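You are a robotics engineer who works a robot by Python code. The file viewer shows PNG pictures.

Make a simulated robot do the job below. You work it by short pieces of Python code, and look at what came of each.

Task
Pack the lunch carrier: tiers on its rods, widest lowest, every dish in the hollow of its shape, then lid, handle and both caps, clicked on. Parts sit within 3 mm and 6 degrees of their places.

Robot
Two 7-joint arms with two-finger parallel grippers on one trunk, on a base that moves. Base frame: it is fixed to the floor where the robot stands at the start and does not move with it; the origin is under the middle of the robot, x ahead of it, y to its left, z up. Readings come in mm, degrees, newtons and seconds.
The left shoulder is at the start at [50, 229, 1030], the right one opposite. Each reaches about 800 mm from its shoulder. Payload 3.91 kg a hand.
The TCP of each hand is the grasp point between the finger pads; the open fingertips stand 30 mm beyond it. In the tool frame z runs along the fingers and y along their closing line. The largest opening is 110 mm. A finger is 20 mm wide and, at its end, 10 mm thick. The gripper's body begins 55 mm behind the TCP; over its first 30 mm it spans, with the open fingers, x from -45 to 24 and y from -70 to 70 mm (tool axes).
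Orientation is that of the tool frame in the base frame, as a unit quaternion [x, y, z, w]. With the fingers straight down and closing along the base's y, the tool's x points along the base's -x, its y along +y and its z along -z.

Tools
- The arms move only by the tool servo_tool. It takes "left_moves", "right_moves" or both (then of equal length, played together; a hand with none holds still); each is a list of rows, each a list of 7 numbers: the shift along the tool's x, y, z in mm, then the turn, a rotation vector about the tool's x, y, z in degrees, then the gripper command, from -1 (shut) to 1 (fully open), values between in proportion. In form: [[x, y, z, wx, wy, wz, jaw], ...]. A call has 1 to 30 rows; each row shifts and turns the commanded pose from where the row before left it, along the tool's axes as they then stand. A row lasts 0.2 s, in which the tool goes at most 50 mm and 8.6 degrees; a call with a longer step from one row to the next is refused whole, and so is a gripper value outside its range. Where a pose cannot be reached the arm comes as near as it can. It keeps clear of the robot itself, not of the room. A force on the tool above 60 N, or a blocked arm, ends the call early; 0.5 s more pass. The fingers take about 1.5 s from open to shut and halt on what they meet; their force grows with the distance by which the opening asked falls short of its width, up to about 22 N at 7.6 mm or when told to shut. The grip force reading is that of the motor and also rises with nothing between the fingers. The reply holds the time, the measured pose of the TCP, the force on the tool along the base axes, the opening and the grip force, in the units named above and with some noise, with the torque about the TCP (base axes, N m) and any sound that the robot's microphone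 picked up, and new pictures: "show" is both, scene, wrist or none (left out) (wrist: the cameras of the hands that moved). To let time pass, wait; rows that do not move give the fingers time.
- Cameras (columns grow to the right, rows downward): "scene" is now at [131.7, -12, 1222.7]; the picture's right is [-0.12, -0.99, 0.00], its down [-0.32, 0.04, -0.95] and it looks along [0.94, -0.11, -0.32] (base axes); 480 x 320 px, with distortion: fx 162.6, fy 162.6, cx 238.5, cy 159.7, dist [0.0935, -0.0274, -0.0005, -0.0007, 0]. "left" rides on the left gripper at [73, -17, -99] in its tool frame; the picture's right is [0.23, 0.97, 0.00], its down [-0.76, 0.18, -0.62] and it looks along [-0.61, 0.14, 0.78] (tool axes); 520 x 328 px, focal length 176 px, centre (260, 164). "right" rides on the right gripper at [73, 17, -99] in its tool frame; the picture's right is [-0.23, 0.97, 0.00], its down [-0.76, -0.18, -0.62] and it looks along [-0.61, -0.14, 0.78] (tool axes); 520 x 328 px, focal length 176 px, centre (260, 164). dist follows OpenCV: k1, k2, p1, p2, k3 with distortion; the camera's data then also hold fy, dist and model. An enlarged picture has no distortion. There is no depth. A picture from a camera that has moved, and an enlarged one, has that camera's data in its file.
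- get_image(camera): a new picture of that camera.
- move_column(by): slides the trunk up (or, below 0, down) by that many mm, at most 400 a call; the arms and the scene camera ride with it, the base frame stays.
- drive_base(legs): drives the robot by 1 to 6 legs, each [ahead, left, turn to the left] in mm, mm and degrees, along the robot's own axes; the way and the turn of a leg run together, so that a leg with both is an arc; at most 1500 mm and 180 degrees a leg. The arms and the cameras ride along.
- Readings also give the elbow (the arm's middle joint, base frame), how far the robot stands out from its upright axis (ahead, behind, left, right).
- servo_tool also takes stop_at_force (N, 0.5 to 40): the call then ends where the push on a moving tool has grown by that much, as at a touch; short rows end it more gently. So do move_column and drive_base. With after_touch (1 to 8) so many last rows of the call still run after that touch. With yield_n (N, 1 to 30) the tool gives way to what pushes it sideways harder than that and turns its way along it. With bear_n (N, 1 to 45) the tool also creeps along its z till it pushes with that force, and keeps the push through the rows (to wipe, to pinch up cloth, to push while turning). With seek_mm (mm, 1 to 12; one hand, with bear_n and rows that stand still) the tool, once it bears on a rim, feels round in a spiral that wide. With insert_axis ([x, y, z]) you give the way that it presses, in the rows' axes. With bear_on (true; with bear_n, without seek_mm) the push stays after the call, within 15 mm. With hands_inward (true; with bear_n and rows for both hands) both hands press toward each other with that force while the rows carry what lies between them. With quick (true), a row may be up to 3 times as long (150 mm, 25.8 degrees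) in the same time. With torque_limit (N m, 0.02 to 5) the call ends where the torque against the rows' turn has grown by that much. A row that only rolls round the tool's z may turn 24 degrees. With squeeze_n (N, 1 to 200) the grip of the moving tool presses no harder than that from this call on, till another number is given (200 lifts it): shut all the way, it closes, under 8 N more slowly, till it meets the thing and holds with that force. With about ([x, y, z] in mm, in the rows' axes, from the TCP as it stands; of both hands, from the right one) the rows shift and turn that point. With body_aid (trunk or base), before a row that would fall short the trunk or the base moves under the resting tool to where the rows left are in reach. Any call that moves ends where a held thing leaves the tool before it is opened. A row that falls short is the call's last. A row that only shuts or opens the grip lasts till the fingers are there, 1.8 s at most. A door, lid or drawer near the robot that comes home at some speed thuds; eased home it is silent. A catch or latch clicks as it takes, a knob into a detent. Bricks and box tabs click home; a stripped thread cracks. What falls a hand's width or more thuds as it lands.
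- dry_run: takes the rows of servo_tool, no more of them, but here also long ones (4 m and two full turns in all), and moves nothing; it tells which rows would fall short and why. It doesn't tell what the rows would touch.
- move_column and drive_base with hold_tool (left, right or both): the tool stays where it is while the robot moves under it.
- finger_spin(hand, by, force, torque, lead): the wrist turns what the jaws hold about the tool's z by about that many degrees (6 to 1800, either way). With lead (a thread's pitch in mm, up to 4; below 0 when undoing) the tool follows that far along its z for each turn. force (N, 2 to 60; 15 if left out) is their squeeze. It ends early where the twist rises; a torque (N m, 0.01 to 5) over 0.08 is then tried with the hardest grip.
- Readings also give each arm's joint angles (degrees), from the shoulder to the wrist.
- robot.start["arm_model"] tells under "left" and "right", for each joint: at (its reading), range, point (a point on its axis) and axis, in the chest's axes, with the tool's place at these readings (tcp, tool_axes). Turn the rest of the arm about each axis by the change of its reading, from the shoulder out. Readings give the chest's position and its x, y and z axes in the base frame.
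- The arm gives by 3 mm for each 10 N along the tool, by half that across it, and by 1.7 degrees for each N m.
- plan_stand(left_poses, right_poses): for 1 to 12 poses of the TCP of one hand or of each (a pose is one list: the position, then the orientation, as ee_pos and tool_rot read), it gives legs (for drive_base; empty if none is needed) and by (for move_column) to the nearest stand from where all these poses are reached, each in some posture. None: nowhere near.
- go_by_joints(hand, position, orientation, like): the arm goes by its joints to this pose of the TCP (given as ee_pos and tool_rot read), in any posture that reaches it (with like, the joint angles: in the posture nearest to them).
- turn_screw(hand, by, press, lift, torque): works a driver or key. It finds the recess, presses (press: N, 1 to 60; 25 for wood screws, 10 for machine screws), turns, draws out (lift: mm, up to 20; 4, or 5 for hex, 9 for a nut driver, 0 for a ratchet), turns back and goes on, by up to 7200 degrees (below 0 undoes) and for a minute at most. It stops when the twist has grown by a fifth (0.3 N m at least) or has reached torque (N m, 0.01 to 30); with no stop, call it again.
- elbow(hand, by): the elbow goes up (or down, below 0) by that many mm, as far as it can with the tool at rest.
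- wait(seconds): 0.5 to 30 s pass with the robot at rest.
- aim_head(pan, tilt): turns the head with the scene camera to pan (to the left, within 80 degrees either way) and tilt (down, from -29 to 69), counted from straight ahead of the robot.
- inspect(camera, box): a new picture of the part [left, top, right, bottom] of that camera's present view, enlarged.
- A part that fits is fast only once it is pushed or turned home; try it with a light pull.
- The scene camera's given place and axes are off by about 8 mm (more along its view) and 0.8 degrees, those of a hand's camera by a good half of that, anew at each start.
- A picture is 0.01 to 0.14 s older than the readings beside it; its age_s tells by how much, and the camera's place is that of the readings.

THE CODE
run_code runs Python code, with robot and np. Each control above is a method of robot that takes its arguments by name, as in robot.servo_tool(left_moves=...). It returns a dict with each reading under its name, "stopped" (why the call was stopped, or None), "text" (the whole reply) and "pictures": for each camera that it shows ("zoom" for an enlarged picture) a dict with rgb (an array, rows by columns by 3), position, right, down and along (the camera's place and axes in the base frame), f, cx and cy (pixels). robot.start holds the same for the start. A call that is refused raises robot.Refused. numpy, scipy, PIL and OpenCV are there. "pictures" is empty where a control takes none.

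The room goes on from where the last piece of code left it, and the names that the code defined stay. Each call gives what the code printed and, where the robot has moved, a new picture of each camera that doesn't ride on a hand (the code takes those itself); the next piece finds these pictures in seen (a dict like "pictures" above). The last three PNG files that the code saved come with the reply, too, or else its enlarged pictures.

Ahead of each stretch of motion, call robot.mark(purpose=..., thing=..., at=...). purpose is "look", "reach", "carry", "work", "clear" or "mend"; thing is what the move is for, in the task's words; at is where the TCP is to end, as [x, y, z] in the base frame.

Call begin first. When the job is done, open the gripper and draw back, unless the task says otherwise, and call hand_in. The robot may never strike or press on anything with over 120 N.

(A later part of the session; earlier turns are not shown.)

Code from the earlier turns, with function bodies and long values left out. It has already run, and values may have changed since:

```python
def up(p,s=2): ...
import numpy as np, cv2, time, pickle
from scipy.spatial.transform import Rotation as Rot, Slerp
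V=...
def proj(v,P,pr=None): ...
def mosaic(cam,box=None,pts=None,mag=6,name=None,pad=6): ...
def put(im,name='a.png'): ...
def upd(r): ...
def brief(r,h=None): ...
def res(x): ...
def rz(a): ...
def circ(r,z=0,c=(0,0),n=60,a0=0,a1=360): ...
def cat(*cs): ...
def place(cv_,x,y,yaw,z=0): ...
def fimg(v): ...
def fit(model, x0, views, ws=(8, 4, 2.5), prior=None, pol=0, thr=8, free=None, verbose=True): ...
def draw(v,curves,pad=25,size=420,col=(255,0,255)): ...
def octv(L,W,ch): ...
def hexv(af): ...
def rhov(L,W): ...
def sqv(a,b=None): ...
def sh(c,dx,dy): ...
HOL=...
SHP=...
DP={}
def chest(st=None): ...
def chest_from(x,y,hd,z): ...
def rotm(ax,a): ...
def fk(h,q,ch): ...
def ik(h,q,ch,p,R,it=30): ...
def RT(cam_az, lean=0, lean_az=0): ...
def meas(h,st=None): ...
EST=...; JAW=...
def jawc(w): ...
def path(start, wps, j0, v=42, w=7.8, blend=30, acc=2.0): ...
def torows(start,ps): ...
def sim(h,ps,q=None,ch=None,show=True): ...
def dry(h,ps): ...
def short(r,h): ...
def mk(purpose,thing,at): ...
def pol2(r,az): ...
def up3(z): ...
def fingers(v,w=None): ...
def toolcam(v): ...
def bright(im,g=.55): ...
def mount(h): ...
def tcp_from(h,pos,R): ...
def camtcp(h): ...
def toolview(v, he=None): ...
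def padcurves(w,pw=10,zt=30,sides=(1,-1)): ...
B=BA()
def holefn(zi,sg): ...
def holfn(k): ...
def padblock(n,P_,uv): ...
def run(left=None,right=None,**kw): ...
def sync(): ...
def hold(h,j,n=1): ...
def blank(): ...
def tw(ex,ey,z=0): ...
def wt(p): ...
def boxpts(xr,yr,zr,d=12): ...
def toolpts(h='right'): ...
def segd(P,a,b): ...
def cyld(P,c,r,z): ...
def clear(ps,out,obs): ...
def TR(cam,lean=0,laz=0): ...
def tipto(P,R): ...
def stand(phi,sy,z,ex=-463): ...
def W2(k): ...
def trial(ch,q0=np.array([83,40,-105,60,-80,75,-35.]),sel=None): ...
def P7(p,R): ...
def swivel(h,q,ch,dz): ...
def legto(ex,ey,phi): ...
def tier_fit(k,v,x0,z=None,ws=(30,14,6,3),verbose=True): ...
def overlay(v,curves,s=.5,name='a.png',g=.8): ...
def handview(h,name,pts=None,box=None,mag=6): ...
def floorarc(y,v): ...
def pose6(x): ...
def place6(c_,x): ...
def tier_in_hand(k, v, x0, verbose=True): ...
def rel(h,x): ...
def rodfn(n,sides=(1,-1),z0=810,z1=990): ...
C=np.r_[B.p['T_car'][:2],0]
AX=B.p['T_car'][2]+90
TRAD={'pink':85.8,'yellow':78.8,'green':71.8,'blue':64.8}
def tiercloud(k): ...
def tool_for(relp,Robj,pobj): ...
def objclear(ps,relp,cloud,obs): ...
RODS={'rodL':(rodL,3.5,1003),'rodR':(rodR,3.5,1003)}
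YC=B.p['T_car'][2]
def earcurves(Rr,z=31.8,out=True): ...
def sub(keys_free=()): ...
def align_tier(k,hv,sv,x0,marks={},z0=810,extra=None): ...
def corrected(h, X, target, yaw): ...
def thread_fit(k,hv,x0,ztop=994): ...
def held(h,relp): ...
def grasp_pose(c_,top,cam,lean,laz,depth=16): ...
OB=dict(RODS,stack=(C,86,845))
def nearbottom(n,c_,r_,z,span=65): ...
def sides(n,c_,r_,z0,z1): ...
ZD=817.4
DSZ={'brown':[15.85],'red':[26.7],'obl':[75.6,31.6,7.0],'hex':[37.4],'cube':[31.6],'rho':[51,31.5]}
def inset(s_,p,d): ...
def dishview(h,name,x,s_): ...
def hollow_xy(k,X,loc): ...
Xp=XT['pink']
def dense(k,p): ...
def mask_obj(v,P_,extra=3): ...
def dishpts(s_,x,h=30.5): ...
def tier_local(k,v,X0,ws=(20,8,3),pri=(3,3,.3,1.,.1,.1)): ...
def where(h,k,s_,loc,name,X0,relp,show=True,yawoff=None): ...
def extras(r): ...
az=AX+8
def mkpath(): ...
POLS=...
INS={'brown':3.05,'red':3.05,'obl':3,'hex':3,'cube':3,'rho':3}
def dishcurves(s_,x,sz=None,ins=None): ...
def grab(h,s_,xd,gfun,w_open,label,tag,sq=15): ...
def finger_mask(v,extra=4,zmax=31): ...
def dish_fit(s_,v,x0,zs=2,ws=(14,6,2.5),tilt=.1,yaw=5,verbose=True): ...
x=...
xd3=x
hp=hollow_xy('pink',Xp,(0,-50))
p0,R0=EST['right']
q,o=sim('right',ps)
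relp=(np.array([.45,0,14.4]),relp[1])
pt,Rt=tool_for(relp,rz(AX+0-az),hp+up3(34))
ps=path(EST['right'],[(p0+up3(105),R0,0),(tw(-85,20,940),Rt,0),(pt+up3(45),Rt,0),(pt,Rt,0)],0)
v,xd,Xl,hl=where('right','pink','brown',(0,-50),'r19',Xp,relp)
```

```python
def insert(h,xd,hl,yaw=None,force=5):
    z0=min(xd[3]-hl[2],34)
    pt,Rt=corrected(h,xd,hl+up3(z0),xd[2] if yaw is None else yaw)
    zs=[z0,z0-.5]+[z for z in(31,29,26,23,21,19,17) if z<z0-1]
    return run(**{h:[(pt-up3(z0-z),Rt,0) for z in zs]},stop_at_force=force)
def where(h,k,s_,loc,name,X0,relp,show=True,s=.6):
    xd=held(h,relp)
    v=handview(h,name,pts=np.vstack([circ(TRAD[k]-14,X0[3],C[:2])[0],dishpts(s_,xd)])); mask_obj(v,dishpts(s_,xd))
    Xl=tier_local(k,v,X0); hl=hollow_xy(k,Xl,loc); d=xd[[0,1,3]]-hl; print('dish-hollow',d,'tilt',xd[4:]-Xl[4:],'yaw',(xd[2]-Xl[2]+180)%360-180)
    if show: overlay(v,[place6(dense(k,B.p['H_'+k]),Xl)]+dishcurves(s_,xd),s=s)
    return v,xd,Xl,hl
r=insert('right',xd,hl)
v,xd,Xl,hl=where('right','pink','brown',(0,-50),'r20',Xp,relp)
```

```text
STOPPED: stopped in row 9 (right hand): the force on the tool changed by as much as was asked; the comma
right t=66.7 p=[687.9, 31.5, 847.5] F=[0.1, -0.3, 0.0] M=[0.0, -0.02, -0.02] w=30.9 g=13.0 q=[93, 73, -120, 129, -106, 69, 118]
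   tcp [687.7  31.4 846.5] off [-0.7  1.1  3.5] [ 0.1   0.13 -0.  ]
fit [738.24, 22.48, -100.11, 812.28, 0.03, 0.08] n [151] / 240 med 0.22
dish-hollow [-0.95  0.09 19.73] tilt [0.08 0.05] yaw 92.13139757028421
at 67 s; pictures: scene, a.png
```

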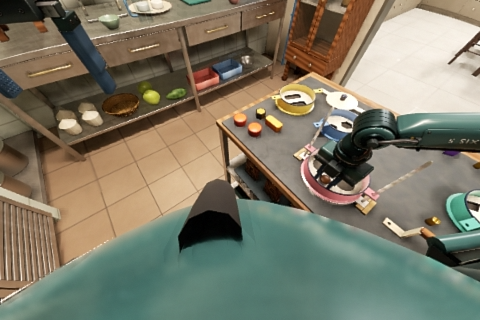

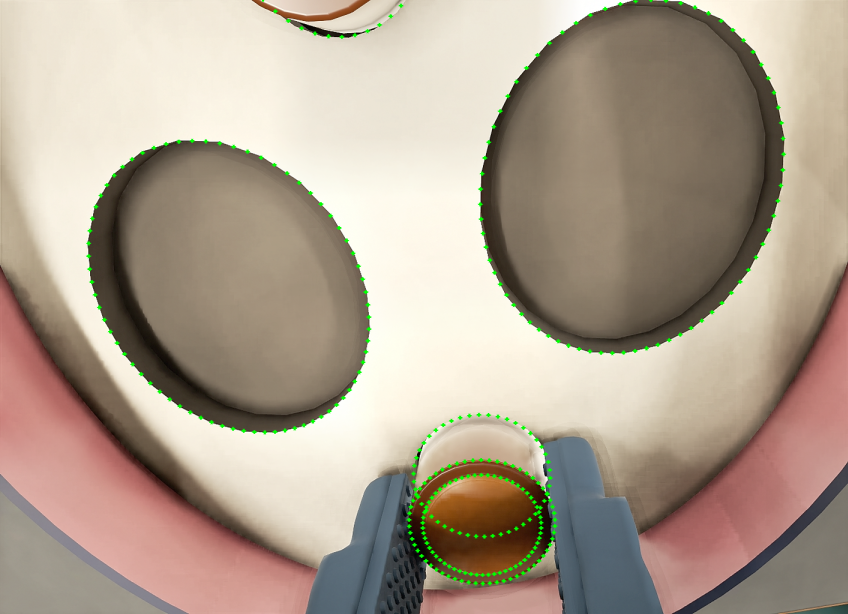

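```python
ps_=robot.get_image(camera='scene')['pictures']['scene']
def sfloor(p,u,v,z=0):
    xy=cv2.undistortPoints(np.array([[[u,v]]],float),np.array([[p['f'],0,p['cx']],[0,p['fy'],p['cy']],[0,0,1]]),np.array(p['dist']))[0,0]
    d=p['right']*xy[0]+p['down']*xy[1]+p['along']; return p['position']+d*(z-p['position'][2])/d[2]
for nm,uv,z in[('counter leg1',(78,160),0),('counter leg2',(199,113),0),('louvre',(57,228),0),('louvre top',(0,200),700),('table leg',(232,185),0),('table corner',(217,122),786)]: print(nm,wt(sfloor(ps_,*uv,z)))
put(up(ps_,2.5))
jobs=[('red1',W2('red1')+up3(801),TR(45),tw(0,-40,816),TR(90),960,845),
('red2',W2('red2')+up3(801),TR(0),tw(0,40,816),TR(-90),960,845),
('yellow',np.r_[B.p['T_yellow'][:2],798],TR(-25),tw(0,0,849),TR(-90),1080,845),
('oblL',W2('oblL')+up3(801),TR(90),tw(28,0,861),TR(90),1065,890),
('oblR',W2('oblR')+up3(801),TR(-75),tw(-28,0,861),TR(-90),1065,890)]
for phi,sy in[(20,160),(15,210)]:
    ch=stand(phi,sy,1149); print(wt(ch[0])); trial(ch,np.array([110,75,-118,125,-90,88,110.]))
```

```text
counter leg1 [-1005.66  1561.46     0.  ]
counter leg2 [ 191.   1495.64    0.  ]
louvre [-1223.26   991.29     0.  ]
louvre top [-917.76  661.68  700.  ]
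table leg [-60.79 496.49   0.  ]
table corner [-138.72  459.59  786.  ]
[-463.    358.09 1149.  ]
red1    0 [  91   48 -117  121 -104   67   51] 0 [ 106  101 -124  104  -98   73  -65] maxj4 129 | tool/rodL -2@10, fore/rodR 14@17, tool/rodR 15@16
red2    0 [  92   32 -117  114 -100   66  104] 0 [ 106   93 -127  112  -99   71  131] maxj4 128 | tool/rodL 2@14, fore/rodL 14@20, tool/rodR 33@19
yellow  0 [  83   23 -108   44  -79   72   65] 0 [ 116  100 -127  110  -98   81  122] maxj4 116 | tool/rodR 3@22, tool/rodL 55@23, upper/rodL 59@2
oblL    0 [  93   49 -118  106  -96   65  -12] 0 [ 112   95 -123  105  -95   80  -59] maxj4 116 | tool/rodL 30@20, fore/rodL 43@2, tool/rodR 56@19
oblR    0 [ 127  128 -122   90 -112   89   63] 0 [ 102  104 -113  116  -98   81  123] maxj4 118 | tool/rodR 30@18, tool/rodL 56@17, tool/stack 56@18
[-463.    418.26 1149.  ]
red1    0 [  91   53 -118  122 -105   67   41] 0 [ 104   94 -124   93  -92   71  -76] maxj4 127 | tool/rodL -2@10, fore/rodR 14@17, tool/rodR 15@16
red2    0 [  92   37 -118  117 -101   66   97] 0 [ 105   89 -126  103  -95   69  120] maxj4 126 | tool/rodL 2@14, fore/rodL 14@20, tool/rodR 33@19
yellow  0 [  83   22 -108   41  -79   72   59] 0 [ 114   95 -127  101  -94   78  112] maxj4 107 | tool/rodR 3@22, tool/rodL 55@23, fore/rodR 64@23
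oblL    0 [  93   52 -118  105  -95   65  -21] 0 [ 110   89 -122   95  -91   78  -70] maxj4 112 | tool/rodL 30@20, fore/rodL 51@2, tool/rodR 56@19
oblR    0 [ 131  116 -130   75 -106   84   55] 0 [ 110  101 -119  107  -96   82  113] maxj4 108 | tool/rodR 30@18, tool/rodL 56@17, tool/stack 56@18
at 67 s; pictures: a.png
```

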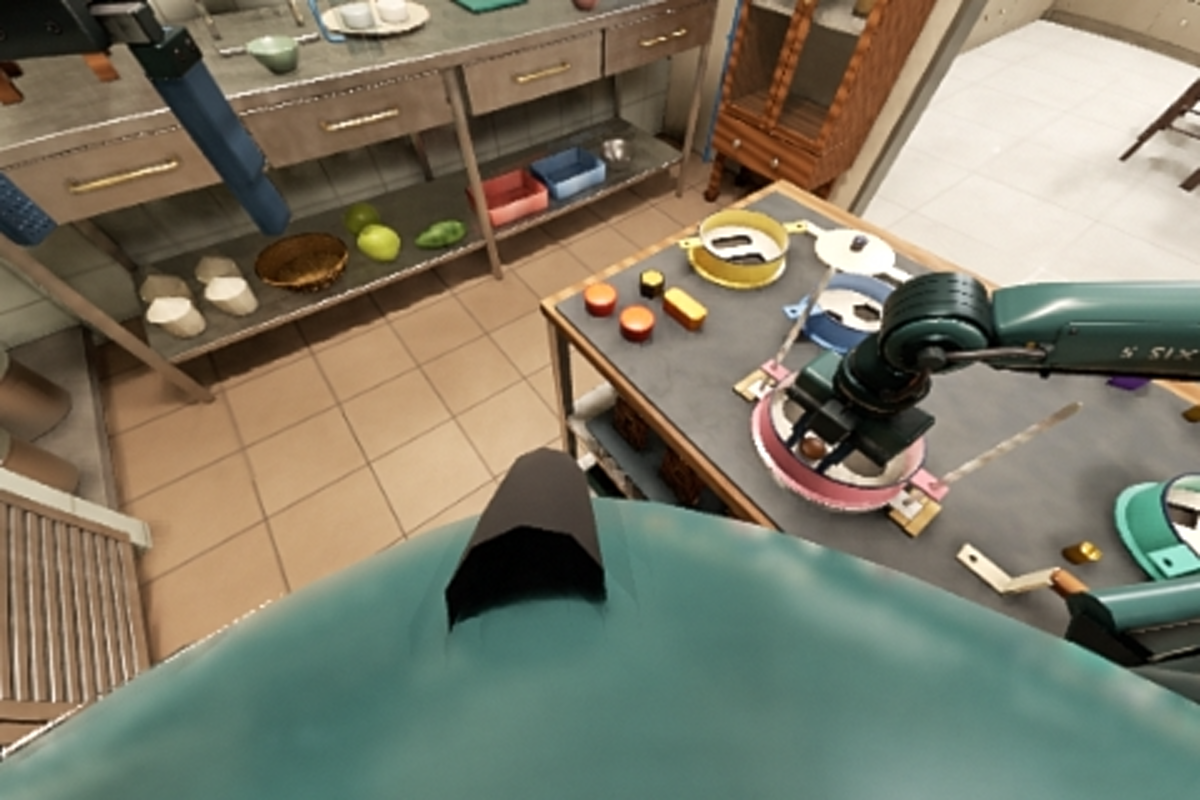

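```python
mk('clear','second small round dish',tw(-90,0,1040)); r=run(right=hold('right',40))
p0,R0=EST['right']
ps=path(EST['right'],[(p0+up3(70),R0,44),(tw(-90,5,1040),TR(50),68)],40); q,o=sim('right',ps); print(clear(ps,o,OB))
if dry('right',ps):
    r=run(right=ps)
    mk('reach','large round dish',tw(-100,200,1040))
    r=upd(robot.drive_base(legs=[legto(-466,365,20)])); brief(r,'right'); sync(); print(wt(np.array(r['robot x, y, heading'][:2])),wt(EST['right'][0]))
    vs=mosaic('scene',pts=np.array([tw(a,b,z) for a in(-110,300) for b in(-130,430) for z in(790,850)]),name='s9',mag=5); put(vs['img'])
```

```text
right t=67.7 p=[688.1, 31.6, 847.5] F=[0.2, -0.4, -0.3] M=[-0.02, -0.03, -0.02] w=39.8 g=0.0 q=[93, 73, -119, 129, -106, 69, 118]
   tcp [687.9  31.6 846.5] off [0.3 0.2 0. ] [-0.01  0.02  0.  ]
 sim right 10 rows err 0.0 margin 7 [ 117.   72. -101.  136.  -73.   94.   74.] elbow [ 751. -240. 1201.]
tool/rodL 28@0, fore/rodR 29@0, tool/rodR 32@0
 dry: every row is in reach
right t=70.5 p=[647.6, 40.7, 1039.6] F=[0.7, 0.4, 0.2] M=[0.04, -0.02, 0.05] w=67.6 g=0.1 q=[114, 72, -98, 137, -74, 95, 74]
   tcp [ 647.9   38.9 1039.2] off [-1.7 -2.5 -0.8] [-0.1  -0.21  0.15]
stopped : None | t : 74.4 | robot x, y, heading : [335.2, 466.4, 10.2] | chest position : [337.8, 469.1, 1154.9] | stands out : [408.0, 295.0, 500.0, 578.0] | right_ee_pos : [675.9, 269.5, 1039.8] | right_tool_rot : [1.0, 0.01, 0.0, 0.002] | right_ft_force : [0.1, -0.6, 0.5] | right_moment : [-0.01, 0.02, 0.03] | right_grip_width : 67.6 | right_gripper_force : 0.2 | right_joint angles : [114.4, 72.1, -98.5, 136.8, -74.3, 94.8, 74.0] | right_elbow : [582.6, -13.8, 1200.5] | 
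[-473.78  368.42    0.  ] [-101.94  233.8  1038.11]
at 74 s; pictures: scene, a.png
```

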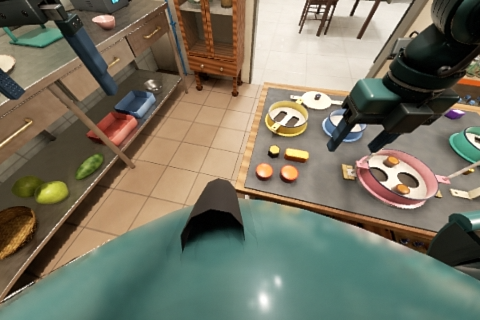

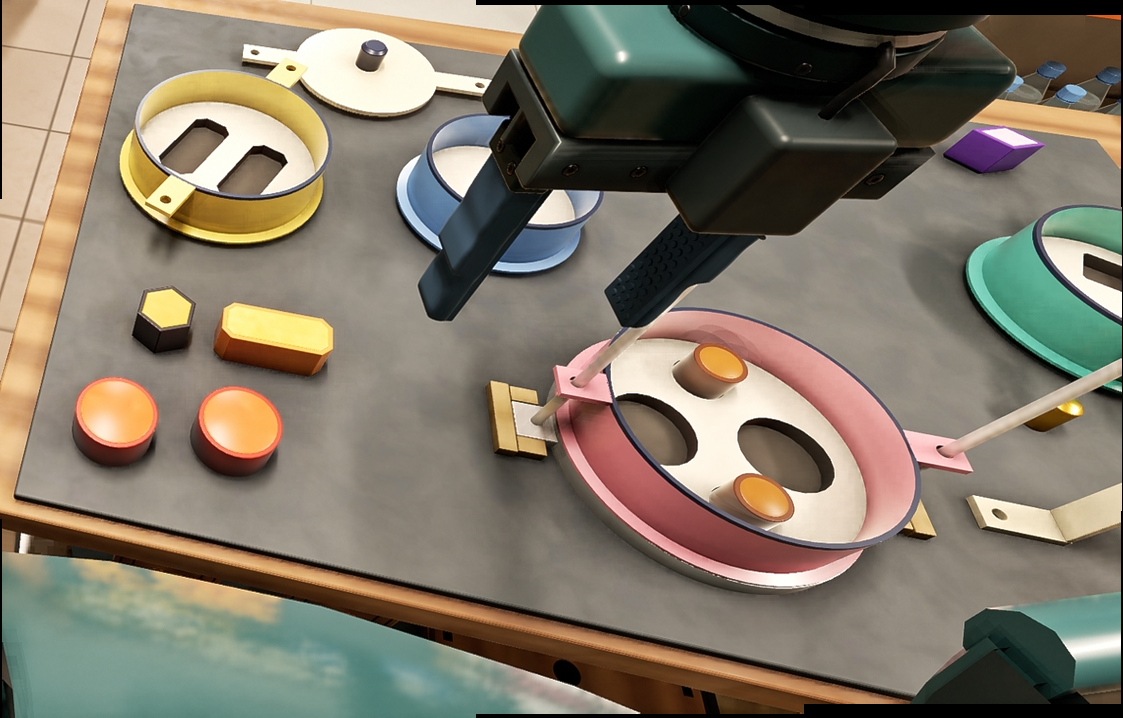

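```python
az=AX+75
g,Rg=grasp_pose(DP['red1'],ZD,az,0,0,16); pre=g+up3(38)
ps=path(EST['right'],[(pre+up3(50),Rg,68),(pre,Rg,68)],68); q,o=sim('right',ps+[(g,Rg,68)]); print(clear(ps+[(g,Rg,68)],o,OB))
if dry('right',ps+[(g,Rg,68)]):
    mk('reach','large round dish',g); r=run(right=ps)
    xd=np.r_[DP['red1'][:2],0,ZD,0,0]; v=dishview('right','r21',xd,'red'); finger_mask(v,2,50)
    xo=fit(lambda x,v:circ(x[2],ZD-.7,x[:2],80),[*xd[:2],26.9],[v],ws=(14,5,2),pol=POLS['red'][0],thr=6)
    xi=fit(lambda x,v:circ(x[2],ZD,x[:2],80),[*xo[:2],23.9],[v],ws=(6,2),pol=POLS['red'][1],thr=6)
    overlay(v,[circ(xo[2],ZD-.7,xo[:2],60),circ(xi[2],ZD,xi[:2],60)],s=1)
```

```text
sim right 12 rows err 0.0 margin 7 [  87.   52. -113.  121. -106.   69.   17.] elbow [ 670.   59. 1135.]
fore/rodL 59@11, upper/rodL 102@11, tool/rodL 106@5
 dry: every row is in reach
right t=77.0 p=[724.6, 333.1, 870.5] F=[-0.4, 0.8, 1.0] M=[-0.02, 0.02, 0.0] w=67.6 g=0.0 q=[91, 54, -111, 124, -101, 73, 17]
   tcp [725.1 330.1 870.1] off [-2.1 -1.7  0.7] [-0.19 -0.03 -0.05]
fit [728.35, 331.15, 27.12] n [80] / 80 med 0.19
fit [728.41, 331.26, 23.85] n [79] / 80 med 0.36
at 77 s; pictures: scene, a.png
```

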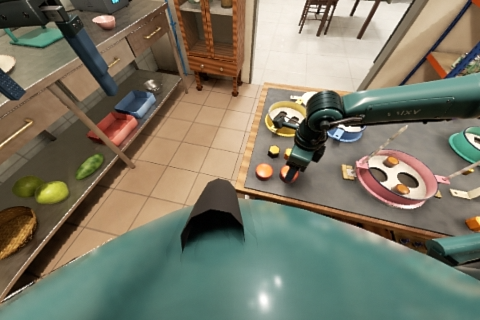

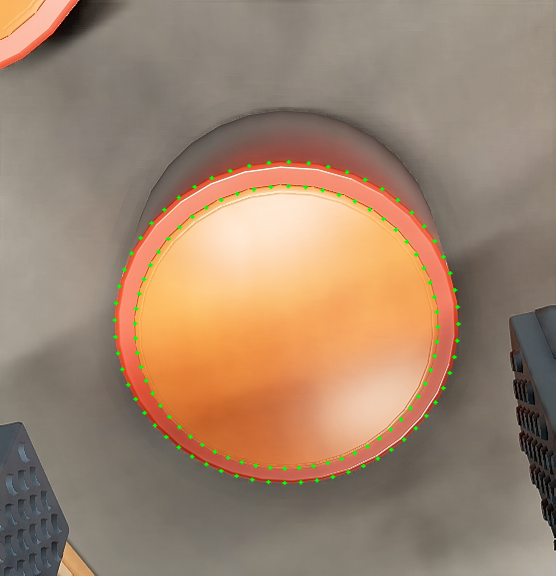

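```python
DSZ['red']=[27.05]; INS['red']=3.2
xd=dish_fit('red',v,np.r_[xo[:2],0,ZD,0,0])
xd3,relp=grab('right','red',xd,lambda x:grasp_pose(x,x[3],az,0,0,16),66,'large round dish','r22')
def carry_check(ps,relp,obs,cloud=None):
    q,o=sim('right',ps); print(clear(ps,o,obs),'| j2',[int(a[0][1]) for a in o])
    if cloud is not None: print(' obj',objclear(ps,relp,cloud,obs))
    return dry('right',ps)
def dcloud(s_,w=None):
    P_=dishpts(s_,np.zeros(6)); P_=np.vstack([P_,(P_+np.roll(P_,1,0))/2]); return P_
def fingercloud(relp,w):
    P_=np.vstack([boxpts((-10,10),(s*w/2,s*(w/2+15))[::s],(-55,30),10) for s in(1,-1)]); return (P_-relp[0])@relp[1]
hp=hollow_xy('pink',Xp,(40,0)); print(wt(hp)); pt,Rt=tool_for(relp,rz(AX+90-az),hp+up3(34))
p0,R0=EST['right']
ps=path(EST['right'],[(p0+up3(125),R0,0),(tw(-92,85,975),Rt,0),(pt+up3(90),Rt,0),(pt,Rt,0)],0)
carry_check(ps,relp,OB,np.vstack([dcloud('red'),fingercloud(relp,54)]))
```

```text
fit [728.45, 331.27, 0.0, 817.6, -0.01, 0.02] n [160] / 160 med 0.30
right t=78.4 p=[730.3, 331.7, 831.7] F=[-0.5, 0.0, -0.7] M=[-0.02, 0.0, 0.01] w=66.8 g=0.2 q=[86, 52, -112, 120, -105, 70, 16]
   tcp [730.2 331.3 831.7] off [ 1.7 -0.   0.1] [ 0.31  0.12 -0.19]
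fit [728.6, 332.09, 0.0, 817.94, -0.38, 0.35] n [144] / 160 med 0.35
in hand frame [ 0.01 -1.7  13.75]
right t=79.4 p=[730.3, 331.8, 831.7] F=[-0.9, 0.0, 0.6] M=[-0.01, 0.01, 0.0] w=52.9 g=13.6 q=[86, 52, -112, 120, -105, 70, 16]
   tcp [730.2 331.4 831.8] off [0.1 0.1 0.1] [ 0.01  0.   -0.01]
fit [729.99, 331.36, 0.0, 817.95, -0.38, 0.34] n [120] / 160 med 0.29
in hand frame [-0.2  -0.14 13.83]
[  0.45 -39.37 811.55]
 sim right 16 rows err 0.0 margin 8 [ 100.  101. -117.  101.  -94.   74.  -69.] elbow [ 445.  -58. 1134.]
tool/rodR 13@15, fore/rodR 20@15, tool/rodL 26@7 | j2 [53, 54, 55, 58, 66, 76, 86, 95, 103, 106, 106, 105, 103, 102, 101, 100]
 obj [178, 178, 178, 167, 134, 97, 65, 44, 42, 43, 61, 67, 40, 20, -15, -30]
 dry: every row is in reach
at 79 s; pictures: scene, a.png
```

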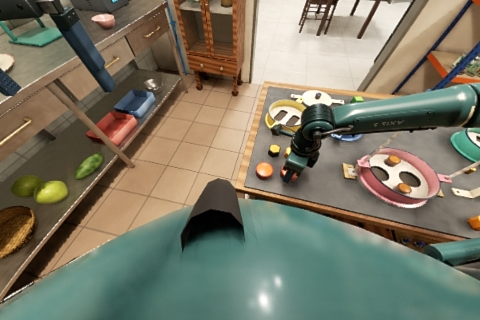

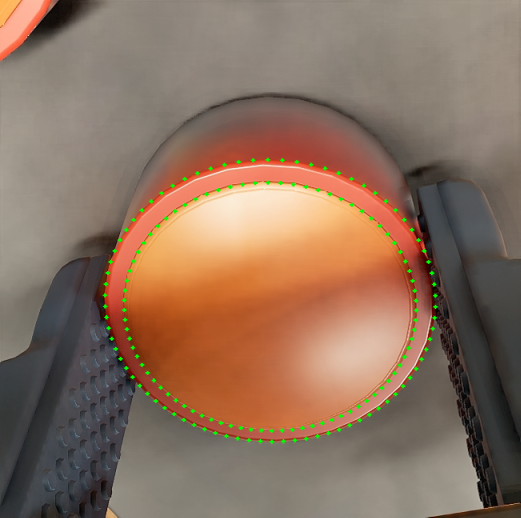

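```python
def dish_fit(s_,v,x0,zs=2,ws=(14,6,2.5),tilt=.001,yaw=5,verbose=True):
    p,R=tcp_from(v['cam'],v['pos'],v['R']); finger_mask(v,2,(R.T@(np.array(x0)[[0,1,3]]-p))[2])
    x=fit(lambda x,v:dishcurves(s_,x),x0,[v],ws=ws[:-1],thr=5,prior=[5,5,yaw if s_ not in('red','brown') else .001,.01,.001,.001],verbose=False)
    x=fit(lambda x,v:dishcurves(s_,x),x,[v],ws=(ws[-1],ws[-1]),thr=5,prior=[5,5,yaw if s_ not in('red','brown') else .001,zs,tilt,tilt],verbose=verbose)
    finger_mask(v); return x
xd3=dish_fit('red',V['r22b'],np.r_[xd3[:4],0,0]); relp=rel('right',xd3); print(relp[0])
pt,Rt=tool_for(relp,rz(AX+90-az),hp+up3(35))
ps=path(EST['right'],[(p0+up3(125),R0,0),(tw(-92,85,975),Rt,0),(pt+up3(90),Rt,0),(pt,Rt,0)],0)
mk('carry','large round dish into its hollow',pt-up3(15)); r=run(right=ps); print(r['right_elbow'])
v,xd,Xl,hl=where('right','pink','red',(40,0),'r23',Xp,relp)
```

```text
fit [730.14, 331.49, 0.0, 818.26, -0.0, 0.0] n [120] / 160 med 0.45
[-0.02 -0.07 13.51]
right t=83.0 p=[734.7, -15.8, 860.7] F=[0.2, 0.5, -0.4] M=[-0.01, 0.05, 0.0] w=52.9 g=13.5 q=[98, 100, -114, 101, -94, 74, -68]
   tcp [735.4 -17.3 859.6] off [ 4.5  0.8 -0.5] [-0.08 -0.02  0.18]
[450.4, -58.1, 1139.0]
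fit [739.39, 21.11, -100.07, 811.1, 0.01, 0.09] n [93] / 240 med 0.24
dish-hollow [ 2.93  1.06 34.95] tilt [-0.1  -0.11] yaw 115.24219064011021
at 83 s; pictures: scene, a.png
```

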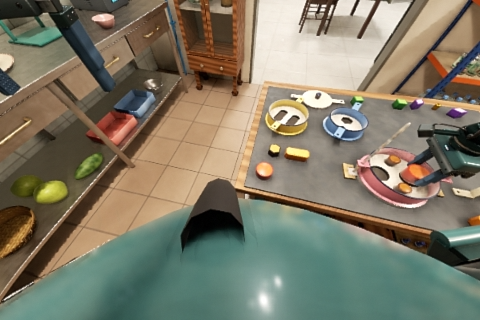

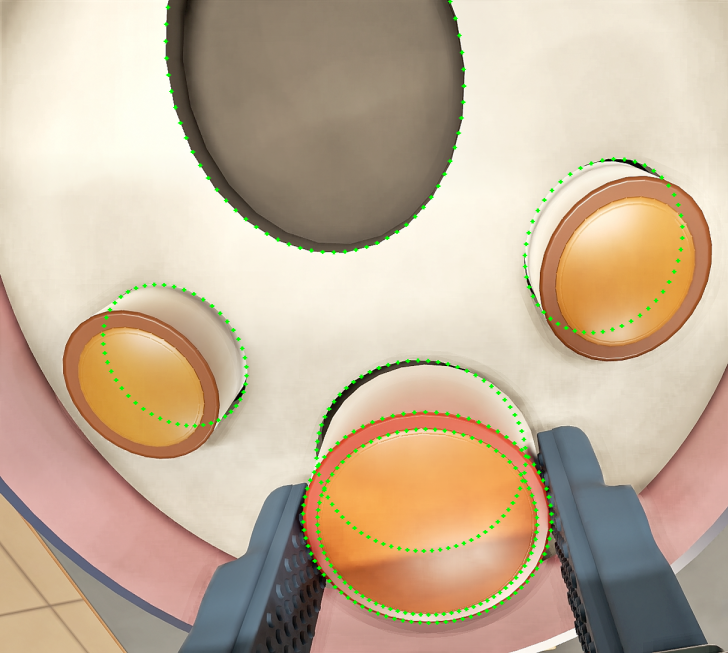

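```python
r=insert('right',xd,hl)
v,xd,Xl,hl=where('right','pink','red',(40,0),'r24',Xp,relp,s=.5)
```

```text
STOPPED: stopped in row 9 (right hand): the force on the tool changed by as much as was asked; the comma
right t=85.4 p=[730.1, -16.8, 845.3] F=[0.9, -0.4, -0.4] M=[0.05, 0.01, 0.01] w=52.9 g=14.2 q=[96, 100, -116, 100, -94, 71, -68]
   tcp [728.1 -17.4 845. ] off [-4.4  1.   3.4] [-0.11 -0.03 -0.04]
fit [735.79, 21.47, -100.34, 811.36, 0.01, 0.09] n [74] / 240 med 0.19
dish-hollow [-0.61  0.54 20.11] tilt [-0.12 -0.11] yaw 115.48355511752482
at 85 s; pictures: scene, a.png
```

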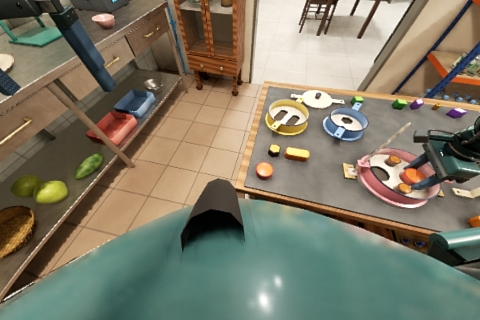

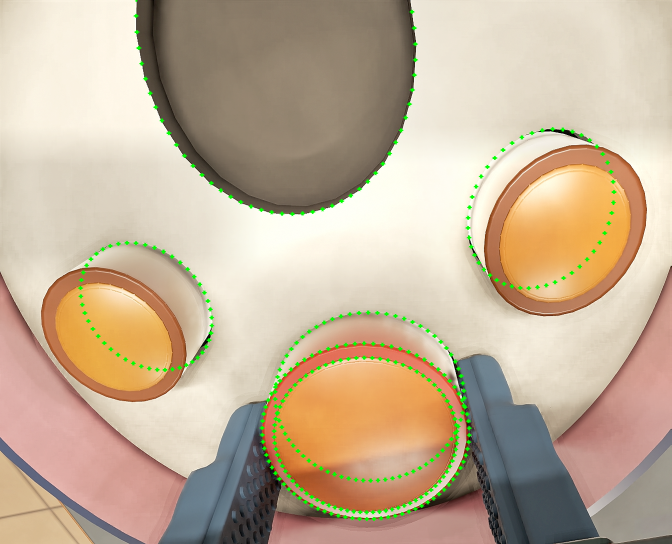

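```python
az=AX+0
g,Rg=grasp_pose(DP['red2'],ZD,az,0,0,16); pre=g+up3(38)
def mkpath():
    p0,R0=EST['right']
    return path(EST['right'],[(p0+up3(125),R0,64),(tw(-92,85,980),TR(55),68),(pre+up3(55),Rg,68),(pre,Rg,68)],62)
ps=mkpath()+[(g,Rg,68)]; I3=(np.zeros(3),np.eye(3))
if carry_check(ps,I3,OB,fingercloud(I3,68)):
    mk('clear','large round dish',EST['right'][0]); r=run(right=hold('right',62))
    mk('reach','second large round dish',g); r=run(right=mkpath())
    xd=np.r_[DP['red2'][:2],0,ZD,0,0]; v=dishview('right','r25',xd,'red'); xd=dish_fit('red',v,xd,ws=(22,8,2.5))
    overlay(v,dishcurves('red',xd),s=.7)
```

```text
sim right 19 rows err 0.0 margin 7 [  85.   37. -109.  114. -103.   72.  100.] elbow [ 710.  129. 1121.]
tool/rodR 15@0, fore/rodR 22@0, tool/rodL 30@9 | j2 [100, 102, 103, 103, 104, 105, 106, 105, 100, 92, 83, 73, 64, 55, 46, 40, 38, 38, 36]
 obj [-16, 19, 60, 63, 78, 82, 65, 56, 47, 47, 67, 97, 131, 167, 204, 232, 236, 236, 236]
 dry: every row is in reach
right t=85.9 p=[730.0, -16.8, 845.3] F=[-0.2, 1.0, 0.5] M=[0.01, -0.02, 0.0] w=61.9 g=0.0 q=[96, 100, -116, 100, -94, 71, -68]
   tcp [728.  -17.4 845. ] off [-0.1  0.  -0. ] [ 0.01  0.01 -0.  ]
right t=89.9 p=[731.0, 413.5, 873.2] F=[-0.1, -0.4, -0.4] M=[0.01, 0.01, 0.0] w=66.7 g=0.1 q=[88, 38, -105, 117, -98, 76, 100]
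   tcp [729.3 411.3 871.4] off [-0.1 -0.6  2. ] [ 0.14 -0.01  0.12]
fit [729.86, 412.6, -0.0, 817.35, 0.0, 0.0] n [160] / 160 med 0.35
at 90 s; pictures: scene, a.png
```

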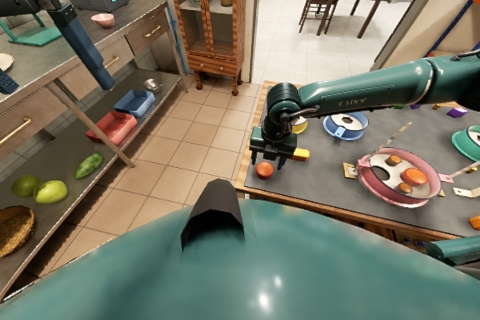

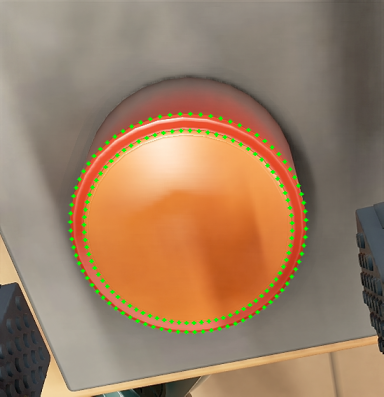

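```python
xd3,relp=grab('right','red',xd,lambda x:grasp_pose(x,x[3],az,0,0,16),66,'second large round dish','r26')
if xd3 is not None:
    hp=hollow_xy('pink',Xp,(-40,0)); pt,Rt=tool_for(relp,rz(AX-90-az),hp+up3(35))
    p0,R0=EST['right']
    ps=path(EST['right'],[(p0+up3(125),R0,0),(tw(-85,105,980),TR(-80),0),(pt+up3(115),Rt,0),(pt,Rt,0)],0)
    ok=carry_check(ps,relp,OB,np.vstack([dcloud('red'),fingercloud(relp,54)]))
```

```text
right t=91.0 p=[729.7, 412.2, 830.9] F=[-0.1, -0.2, 0.7] M=[0.03, 0.0, -0.03] w=66.7 g=0.0 q=[84, 37, -108, 114, -104, 72, 100]
   tcp [729.3 411.6 830.7] off [-0.6 -1.  -0.6] [0.22 0.02 0.13]
fit [731.2, 413.02, 0.0, 818.23, 0.0, 0.0] n [157] / 160 med 0.48
in hand frame [ 1.65 -1.66 12.51]
right t=92.0 p=[729.7, 412.4, 831.3] F=[-0.3, -0.4, 1.6] M=[0.05, -0.01, -0.02] w=53.1 g=13.4 q=[84, 37, -108, 114, -104, 72, 100]
   tcp [729.2 412.1 831.3] off [-0.1  0.5  0.6] [-0.41  0.01 -0.01]
fit [730.84, 411.83, -0.0, 818.4, 0.0, 0.0] n [139] / 160 med 0.43
in hand frame [ 1.68 -0.04 12.94]
 sim right 21 rows err 0.0 margin 8 [  94.   93. -113.  109.  -97.   72.  128.] elbow [ 485.  -54. 1143.]
tool/rodL 12@20, fore/rodL 19@20, tool/rodR 35@19 | j2 [37, 38, 39, 40, 45, 50, 56, 62, 67, 73, 79, 85, 91, 96, 99, 98, 96, 95, 95, 93, 92]
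 obj [243, 243, 243, 238, 218, 196, 176, 158, 137, 115, 94, 77, 62, 42, 28, 13, 25, 33, 19, -15, -29]
 dry: every row is in reach
at 92 s; pictures: scene, a.png
```

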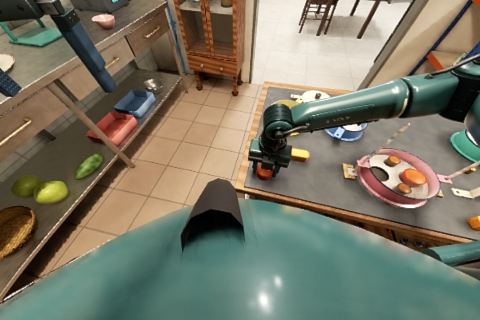

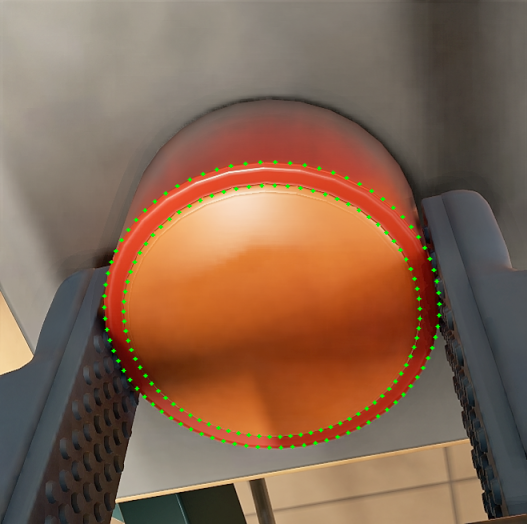

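```python
ps=path(EST['right'],[(p0+up3(125),R0,0),(tw(-92,65,980),TR(-85),0),(pt+up3(110),Rt,0),(pt,Rt,0)],0)
if carry_check(ps,relp,OB,np.vstack([dcloud('red'),fingercloud(relp,54)])):
    mk('carry','second large round dish into its hollow',pt-up3(15)); r=run(right=ps)
    v,xd,Xl,hl=where('right','pink','red',(-40,0),'r27',Xp,relp)
```

```text
sim right 21 rows err 0.0 margin 7 [  94.   93. -113.  109.  -97.   72.  128.] elbow [ 485.  -54. 1143.]
tool/rodL 12@20, fore/rodL 19@20, tool/rodR 35@19 | j2 [37, 38, 39, 41, 46, 52, 58, 64, 71, 77, 84, 90, 96, 102, 106, 103, 98, 96, 95, 93, 92]
 obj [243, 243, 243, 237, 214, 191, 170, 151, 126, 104, 84, 69, 50, 44, 46, 35, 31, 33, 20, -15, -29]
 dry: every row is in reach
right t=96.6 p=[745.7, 63.7, 858.5] F=[0.2, 0.9, -0.4] M=[0.04, -0.05, 0.01] w=53.1 g=13.0 q=[86, 93, -105, 110, -96, 73, 128]
   tcp [744.7  62.4 857.9] off [-0.5  0.  -1.5] [-0.08  0.01 -0.16]
fit [736.6, 22.19, -100.21, 811.48, 0.01, 0.09] n [56] / 240 med 0.41
dish-hollow [ 0.71 -0.84 33.53] tilt [-0.09 -0.08] yaw 10.048466799710212
at 97 s; pictures: scene, a.png
```

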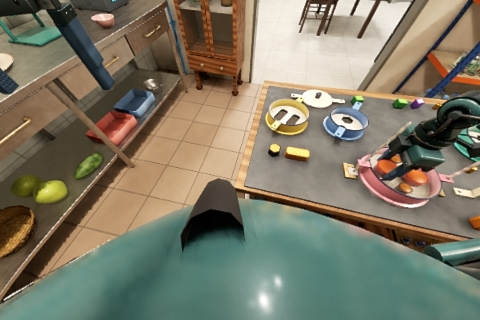

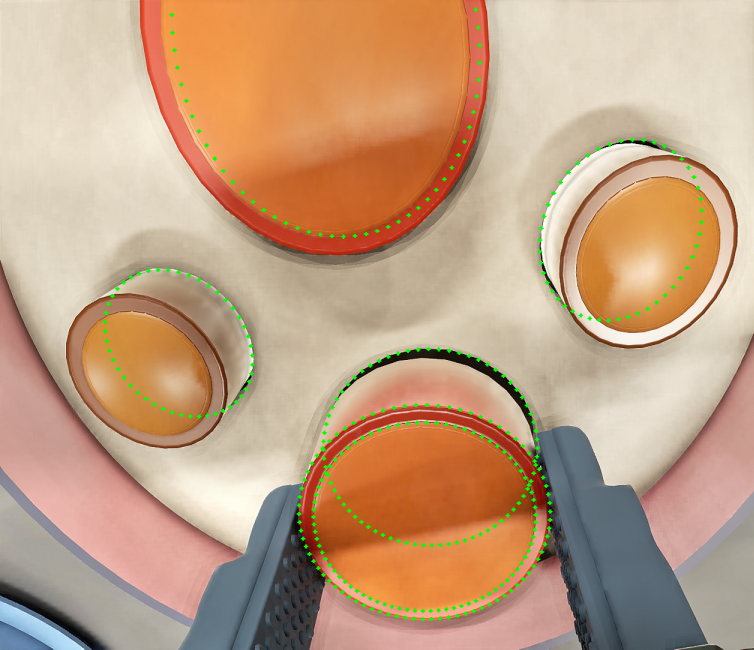

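```python
r=insert('right',xd,hl)
v,xd,Xl,hl=where('right','pink','red',(-40,0),'r28',Xp,relp,s=.5)
```

```text
STOPPED: stopped in row 9 (right hand): the force on the tool changed by as much as was asked; the comma
right t=99.1 p=[743.6, 64.3, 845.9] F=[-0.5, 0.2, 1.1] M=[-0.05, -0.02, 0.04] w=53.1 g=13.5 q=[84, 92, -106, 109, -97, 70, 129]
   tcp [744.5  63.3 844.2] off [0.5 0.1 2.8] [-0.18 -0.17 -0.01]
fit [737.25, 21.39, -100.31, 811.72, 0.01, 0.09] n [37] / 240 med 0.21
dish-hollow [-0.14  0.87 19.55] tilt [-0.2  -0.26] yaw 10.134669142741757
at 99 s; pictures: scene, a.png
```

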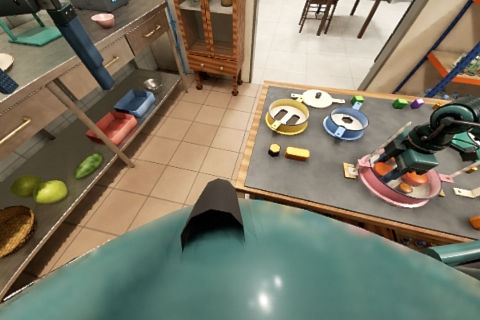

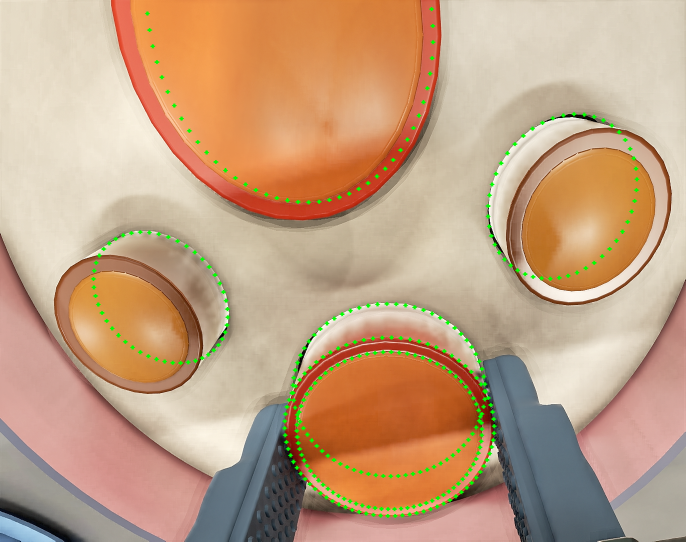

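```python
Ty=B.p['T_yellow'].copy(); OFFY=-11
def tier_grasp(k,x,z):
    if k=='yellow': return np.r_[x[:2],z]+pol2(OFFY,x[2]),RT(x[2])
    return np.r_[x[:2],z],RT(x[2]+90)
pre,Rg=tier_grasp('yellow',Ty,885)
OB=dict(RODS,stack=(C,86,845),blue=(np.r_[B.p['T_blue'][:2],0],66,838))
def mkpath():
    p0,R0=EST['right']
    return path(EST['right'],[(p0+up3(120),R0,62),(tw(88,62,985),TR(-75),45),(pre+up3(45),Rg,36),(pre,Rg,36)],62)
if carry_check(mkpath()+[(pre-up3(58),Rg,36)],I3,OB,fingercloud(I3,62)):
    mk('clear','second large round dish',EST['right'][0]); r=run(right=hold('right',62))
    mk('reach','second widest tier (yellow)',pre-up3(58)); r=run(right=mkpath())
    v=handview('right','r29',circ(62,810,Ty[:2])[0]); x=tier_fit('yellow',v,Ty); print(x[:3]-Ty)
    overlay(v,[place(HOL['yellow'](B.p['H_yellow']),*x)],s=.6)
    vs=mosaic('scene',pts=np.array([tw(a,b,z) for a in(-90,90) for b in(-120,120) for z in(800,850)]),name='s10'); put(vs['img'],'b.png')
```

```text
sim right 16 rows err 0.0 margin 22 [ 79.  25. -95.  45. -90.  76.  66.] elbow [ 725.  189. 1090.]
tool/rodL 11@0, fore/rodL 18@0, tool/rodR 37@0 | j2 [92, 94, 95, 93, 86, 79, 73, 67, 60, 53, 46, 38, 31, 28, 28, 25]
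 obj [-16, 19, 56, 48, 44, 50, 54, 73, 96, 96, 97, 106, 123, 118, 115, 114]
 dry: every row is in reach
right t=99.8 p=[743.6, 64.6, 845.8] F=[-0.1, 0.1, -0.1] M=[-0.02, 0.0, -0.03] w=62.2 g=0.2 q=[84, 92, -106, 109, -97, 70, 128]
   tcp [744.6  64.2 844.9] off [0.1 0.9 0.7] [ 0.41 -0.04  0.07]
right t=103.2 p=[985.3, 320.0, 881.5] F=[-0.4, -0.3, 0.9] M=[0.01, -0.02, -0.02] w=35.9 g=0.1 q=[83, 28, -92, 50, -91, 82, 68]
   tcp [985.7 319.3 880.4] off [ 0.8 -1.2 -4.6] [-0.09  0.28  0.12]
fit [994.99, 314.38, -35.09, 805.63] n [68] / 80 med 0.28
[ 1.04  0.21 -0.03]
at 103 s; pictures: scene, a.png, b.png
```

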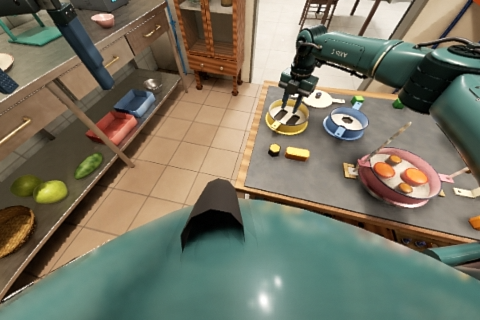

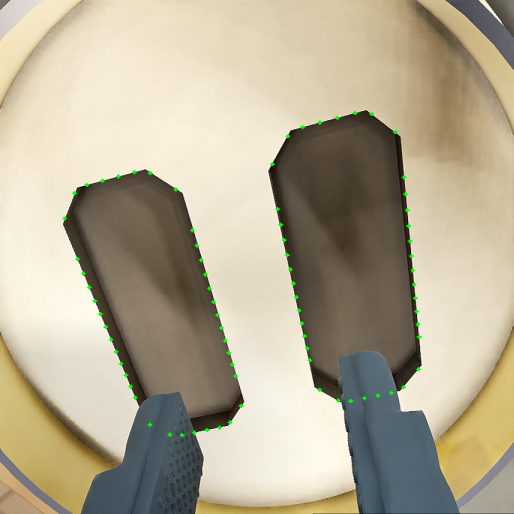

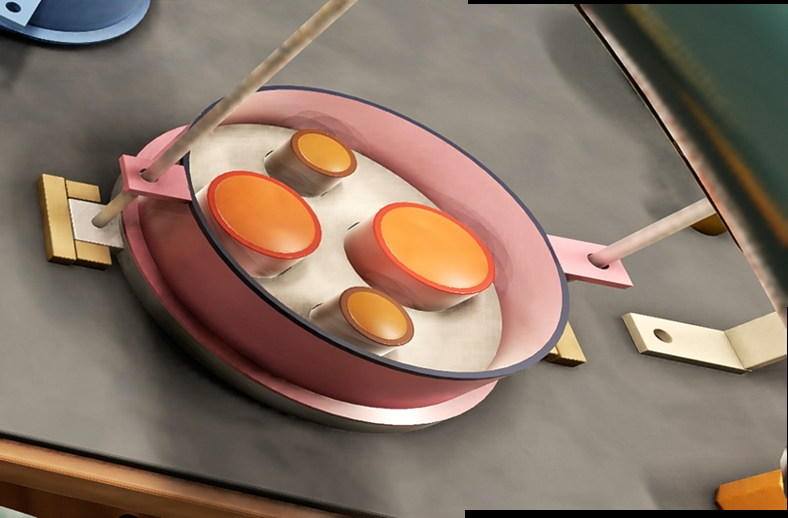

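```python
def grab_tier(k,x,w_open,label,tag,sq=18):
    g,Rg=tier_grasp(k,x,x[3]-8.3+30); mk('reach',label,g)
    r=run(right=path(EST['right'],[(g+up3(7),Rg,w_open)],JAW['right'],v=25)+[(g+up3(3),Rg,w_open),(g,Rg,w_open)])
    v=handview('right',tag+'a',box=[170,50,350,200],mag=3); x2=tier_fit(k,v,x[:3],x[3],ws=(12,5,2)); g2,_=tier_grasp(k,x2,0)
    d=g2[:2]-EST['right'][0][:2]; print('off',d,'tip-insert',EST['right'][0][2]-30-x2[3])
    if np.linalg.norm(d)>3 or np.abs(r['right_ft_force']).max()>4:
        overlay(v,[place(HOL[k](B.p['H_'+k]),*x2)],s=1); print('NOT CLOSING'); return None,None
    mk('work','grip the '+label,g); r=run(right=hold('right',0),squeeze_n=sq)
    v=handview('right',tag+'b',box=[90,0,480,220],mag=4); x6,cs=tier_in_hand(k,v,np.r_[x2,0,0]); relp=rel('right',x6); print(relp[0]); overlay(v,cs,s=.6)
    return x6,relp
x6,relp=grab_tier('yellow',x,35,'yellow tier','r30')
if x6 is not None:
    pt,Rt=tool_for(relp,rz(YC),C+up3(981.5)); p0,R0=EST['right']
    ps=path(EST['right'],[(p0+up3(110),R0,0),(tw(120,190,1060),TR(-60),0),(pt+up3(58),Rt,0),(pt,Rt,0)],0,v=38)
    ok=carry_check(ps,relp,dict(OB,lid=(np.r_[B.p['T_lid'][:2],0],12,824)),tiercloud('yellow'))
    ps2=path((pt,Rt),[(pt-up3(125),Rt,0)],0); q,_=sim('right',ps,show=False); q2,o2=sim('right',ps2,q); print(clear(ps2,o2,RODS))
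```

```text
right t=104.9 p=[984.6, 322.0, 830.9] F=[0.1, 0.1, 0.7] M=[0.01, 0.01, 0.02] w=34.9 g=0.1 q=[78, 26, -93, 46, -92, 77, 66]
   tcp [986.5 321.2 830.5] off [0.5 0.5 3.2] [-0.15 -0.04  0.07]
fit [996.09, 313.45, -35.1, 805.94] n [65] / 80 med 0.30
off [ 0.54 -1.39] tip-insert -5.414641038138825
right t=105.8 p=[984.6, 322.0, 830.8] F=[0.3, 0.0, -0.6] M=[0.0, 0.01, 0.02] w=22.4 g=17.5 q=[78, 26, -93, 46, -92, 77, 66]
   tcp [986.6 321.2 830.3] off [ 0.  -0.  -0.2] [-0.01 -0.01 -0.  ]
fit [996.48, 313.99, -35.2, 805.86, 0.38, -0.21] n [52] / 138 med 0.07
[12.18  0.14 24.47]
 sim right 18 rows err 0.0 margin 5 [101.  98. -91. 109. -88. 100. 122.] elbow [ 460.  -58. 1144.]
upper/rodL 48@0, fore/rodL 57@0, tool/rodL 72@17 | j2 [25, 27, 28, 30, 36, 42, 47, 52, 56, 61, 68, 74, 80, 86, 91, 95, 97, 97]
 obj [67, 67, 74, 87, 92, 104, 123, 100, 73, 47, 22, 14, 15, 16, 17, 15, 15, 5]
 dry: every row is in reach
 sim right 5 rows err 0.0 margin 17 [  91.   97. -105.  108.  -94.   77.  122.] elbow [ 464.  -57. 1142.]
tool/rodR 7@4, tool/rodL 43@4, fore/rodL 56@4
at 106 s; pictures: scene, a.png
```

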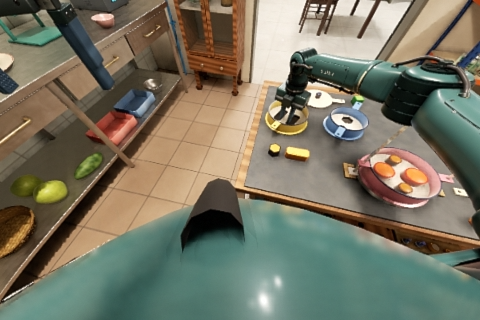

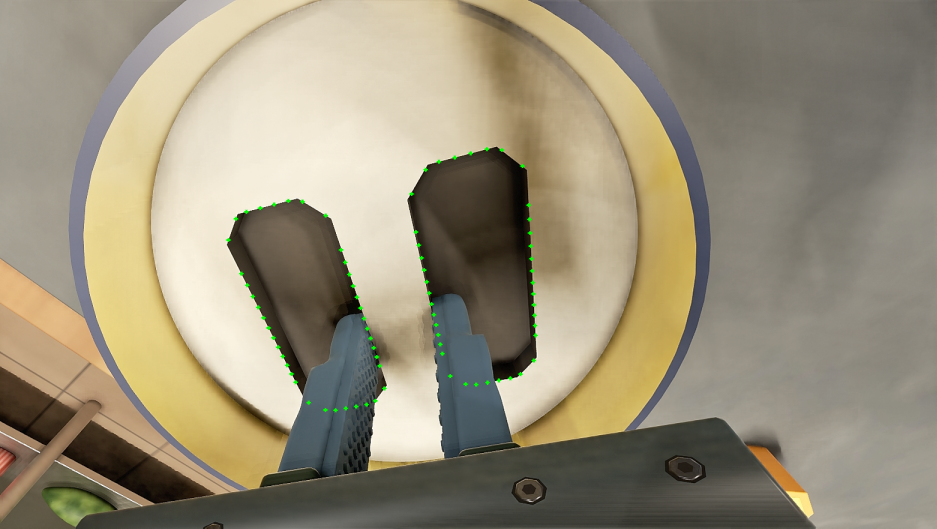

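```python
mk('carry','yellow tier onto the rods',pt)
p0,R0=EST['right']
r=run(right=path(EST['right'],[(p0+up3(40),R0,0)],0,v=22))
v=handview('right','r31',box=[90,0,480,220],mag=4); x7,cs=tier_in_hand('yellow',v,held('right',relp)); r2_=rel('right',x7); print(r2_[0],np.degrees(Rot.from_matrix(r2_[1]@relp[1].T).as_rotvec()))
mk('look','rod tips',EST['right'][0]); r=upd(robot.aim_head(pan=-35,tilt=35)); sync(); blank()
```

```text
right t=106.9 p=[984.9, 323.5, 870.8] F=[-0.5, -1.1, -0.8] M=[0.0, 0.03, -0.01] w=22.4 g=17.2 q=[82, 27, -92, 50, -92, 81, 68]
   tcp [985.2 322.4 869.3] off [-1.4  1.2 -1. ] [ 0.08  0.13 -0.07]
fit [995.04, 315.21, -35.28, 844.81, 0.53, -0.11] n [51] / 138 med 0.07
[12.18  0.15 24.49] [ 0.07 -0.01  0.01]
at 108 s; pictures: scene, a.png
```

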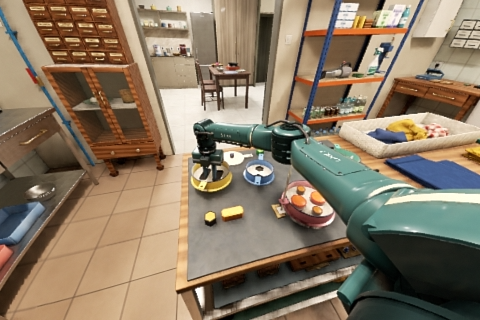

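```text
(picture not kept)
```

```python
def tier_in_hand(k,v,x0,verbose=True):
    Rr=TRAD[k]
    def m(x,v): return [(*place6(dense(k,B.p['H_'+k]),x),1),(*place6(earcurves(Rr),x),0),(*place6(cat(circ(Rr,31.8,n=36,a0=12,a1=168),circ(Rr,31.8,n=36,a0=192,a1=348)),x),(1,1,-.6))]
    x=fit(lambda x,v:m(x,v)[:1],x0,[v],ws=(24,10,4),thr=25,prior=[10,10,5,5,1,1],verbose=False)
    x=fit(m,x,[v],ws=(7,3,2),thr=10,prior=[10,10,5,5,2,2],verbose=verbose)
    return x,[c_[:2] for c_ in m(x,v)]
x7,cs=tier_in_hand('yellow',v,x7); relp=rel('right',x7); print(relp[0])
pt,Rt=tool_for(relp,rz(YC),C+up3(982)); p0,R0=EST['right']
ps=path(EST['right'],[(p0+up3(70),R0,0),(tw(120,190,1066),TR(-60),0),(pt+up3(60),Rt,0),(pt,Rt,0)],0,v=38)
if carry_check(ps,relp,OB,tiercloud('yellow')):
    mk('carry','yellow tier onto the rods',pt); r=run(right=ps)
    v=handview('right','r32',box=[40,0,520,220],mag=4); x8,cs=tier_in_hand('yellow',v,held('right',relp)); print(rel('right',x8)[0],x8[:3]-B.p['T_car'])
    overlay(v,cs,s=.6)
    vs=mosaic('scene',pts=np.array([tw(a,b,z) for a in(-30,30) for b in(-120,120) for z in(860,1030)]),name='s11'); put(vs['img'],'b.png')
```

```text
fit [995.03, 315.31, -35.23, 844.58, 0.41, 0.17] n [144] / 302 med 0.47
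[12.15  0.28 24.72]
 sim right 17 rows err 0.0 margin 5 [101.  98. -91. 109. -88. 101. 122.] elbow [ 460.  -58. 1143.]
upper/rodL 60@0, fore/rodL 69@0, tool/rodL 72@16 | j2 [27, 28, 31, 36, 42, 47, 52, 56, 61, 68, 74, 80, 86, 91, 95, 97, 97]
 obj [69, 76, 88, 94, 107, 126, 99, 73, 48, 26, 18, 19, 19, 19, 15, 15, 6]
 dry: every row is in reach
right t=112.0 p=[737.4, 32.5, 1008.2] F=[0.2, -0.3, -1.7] M=[0.01, 0.01, 0.01] w=22.4 g=17.8 q=[100, 98, -89, 110, -88, 101, 122]
   tcp [ 737.9   32.5 1007.2] off [-1.9 -0.4  0.6] [ 0.11 -0.06 -0.22]
fit [735.52, 20.54, -100.28, 982.57, 0.01, -0.1] n [134] / 302 med 0.44
[12.06  0.12 24.7 ] [-1.73 -0.26 -0.21]
at 112 s; pictures: scene, a.png, b.png
```

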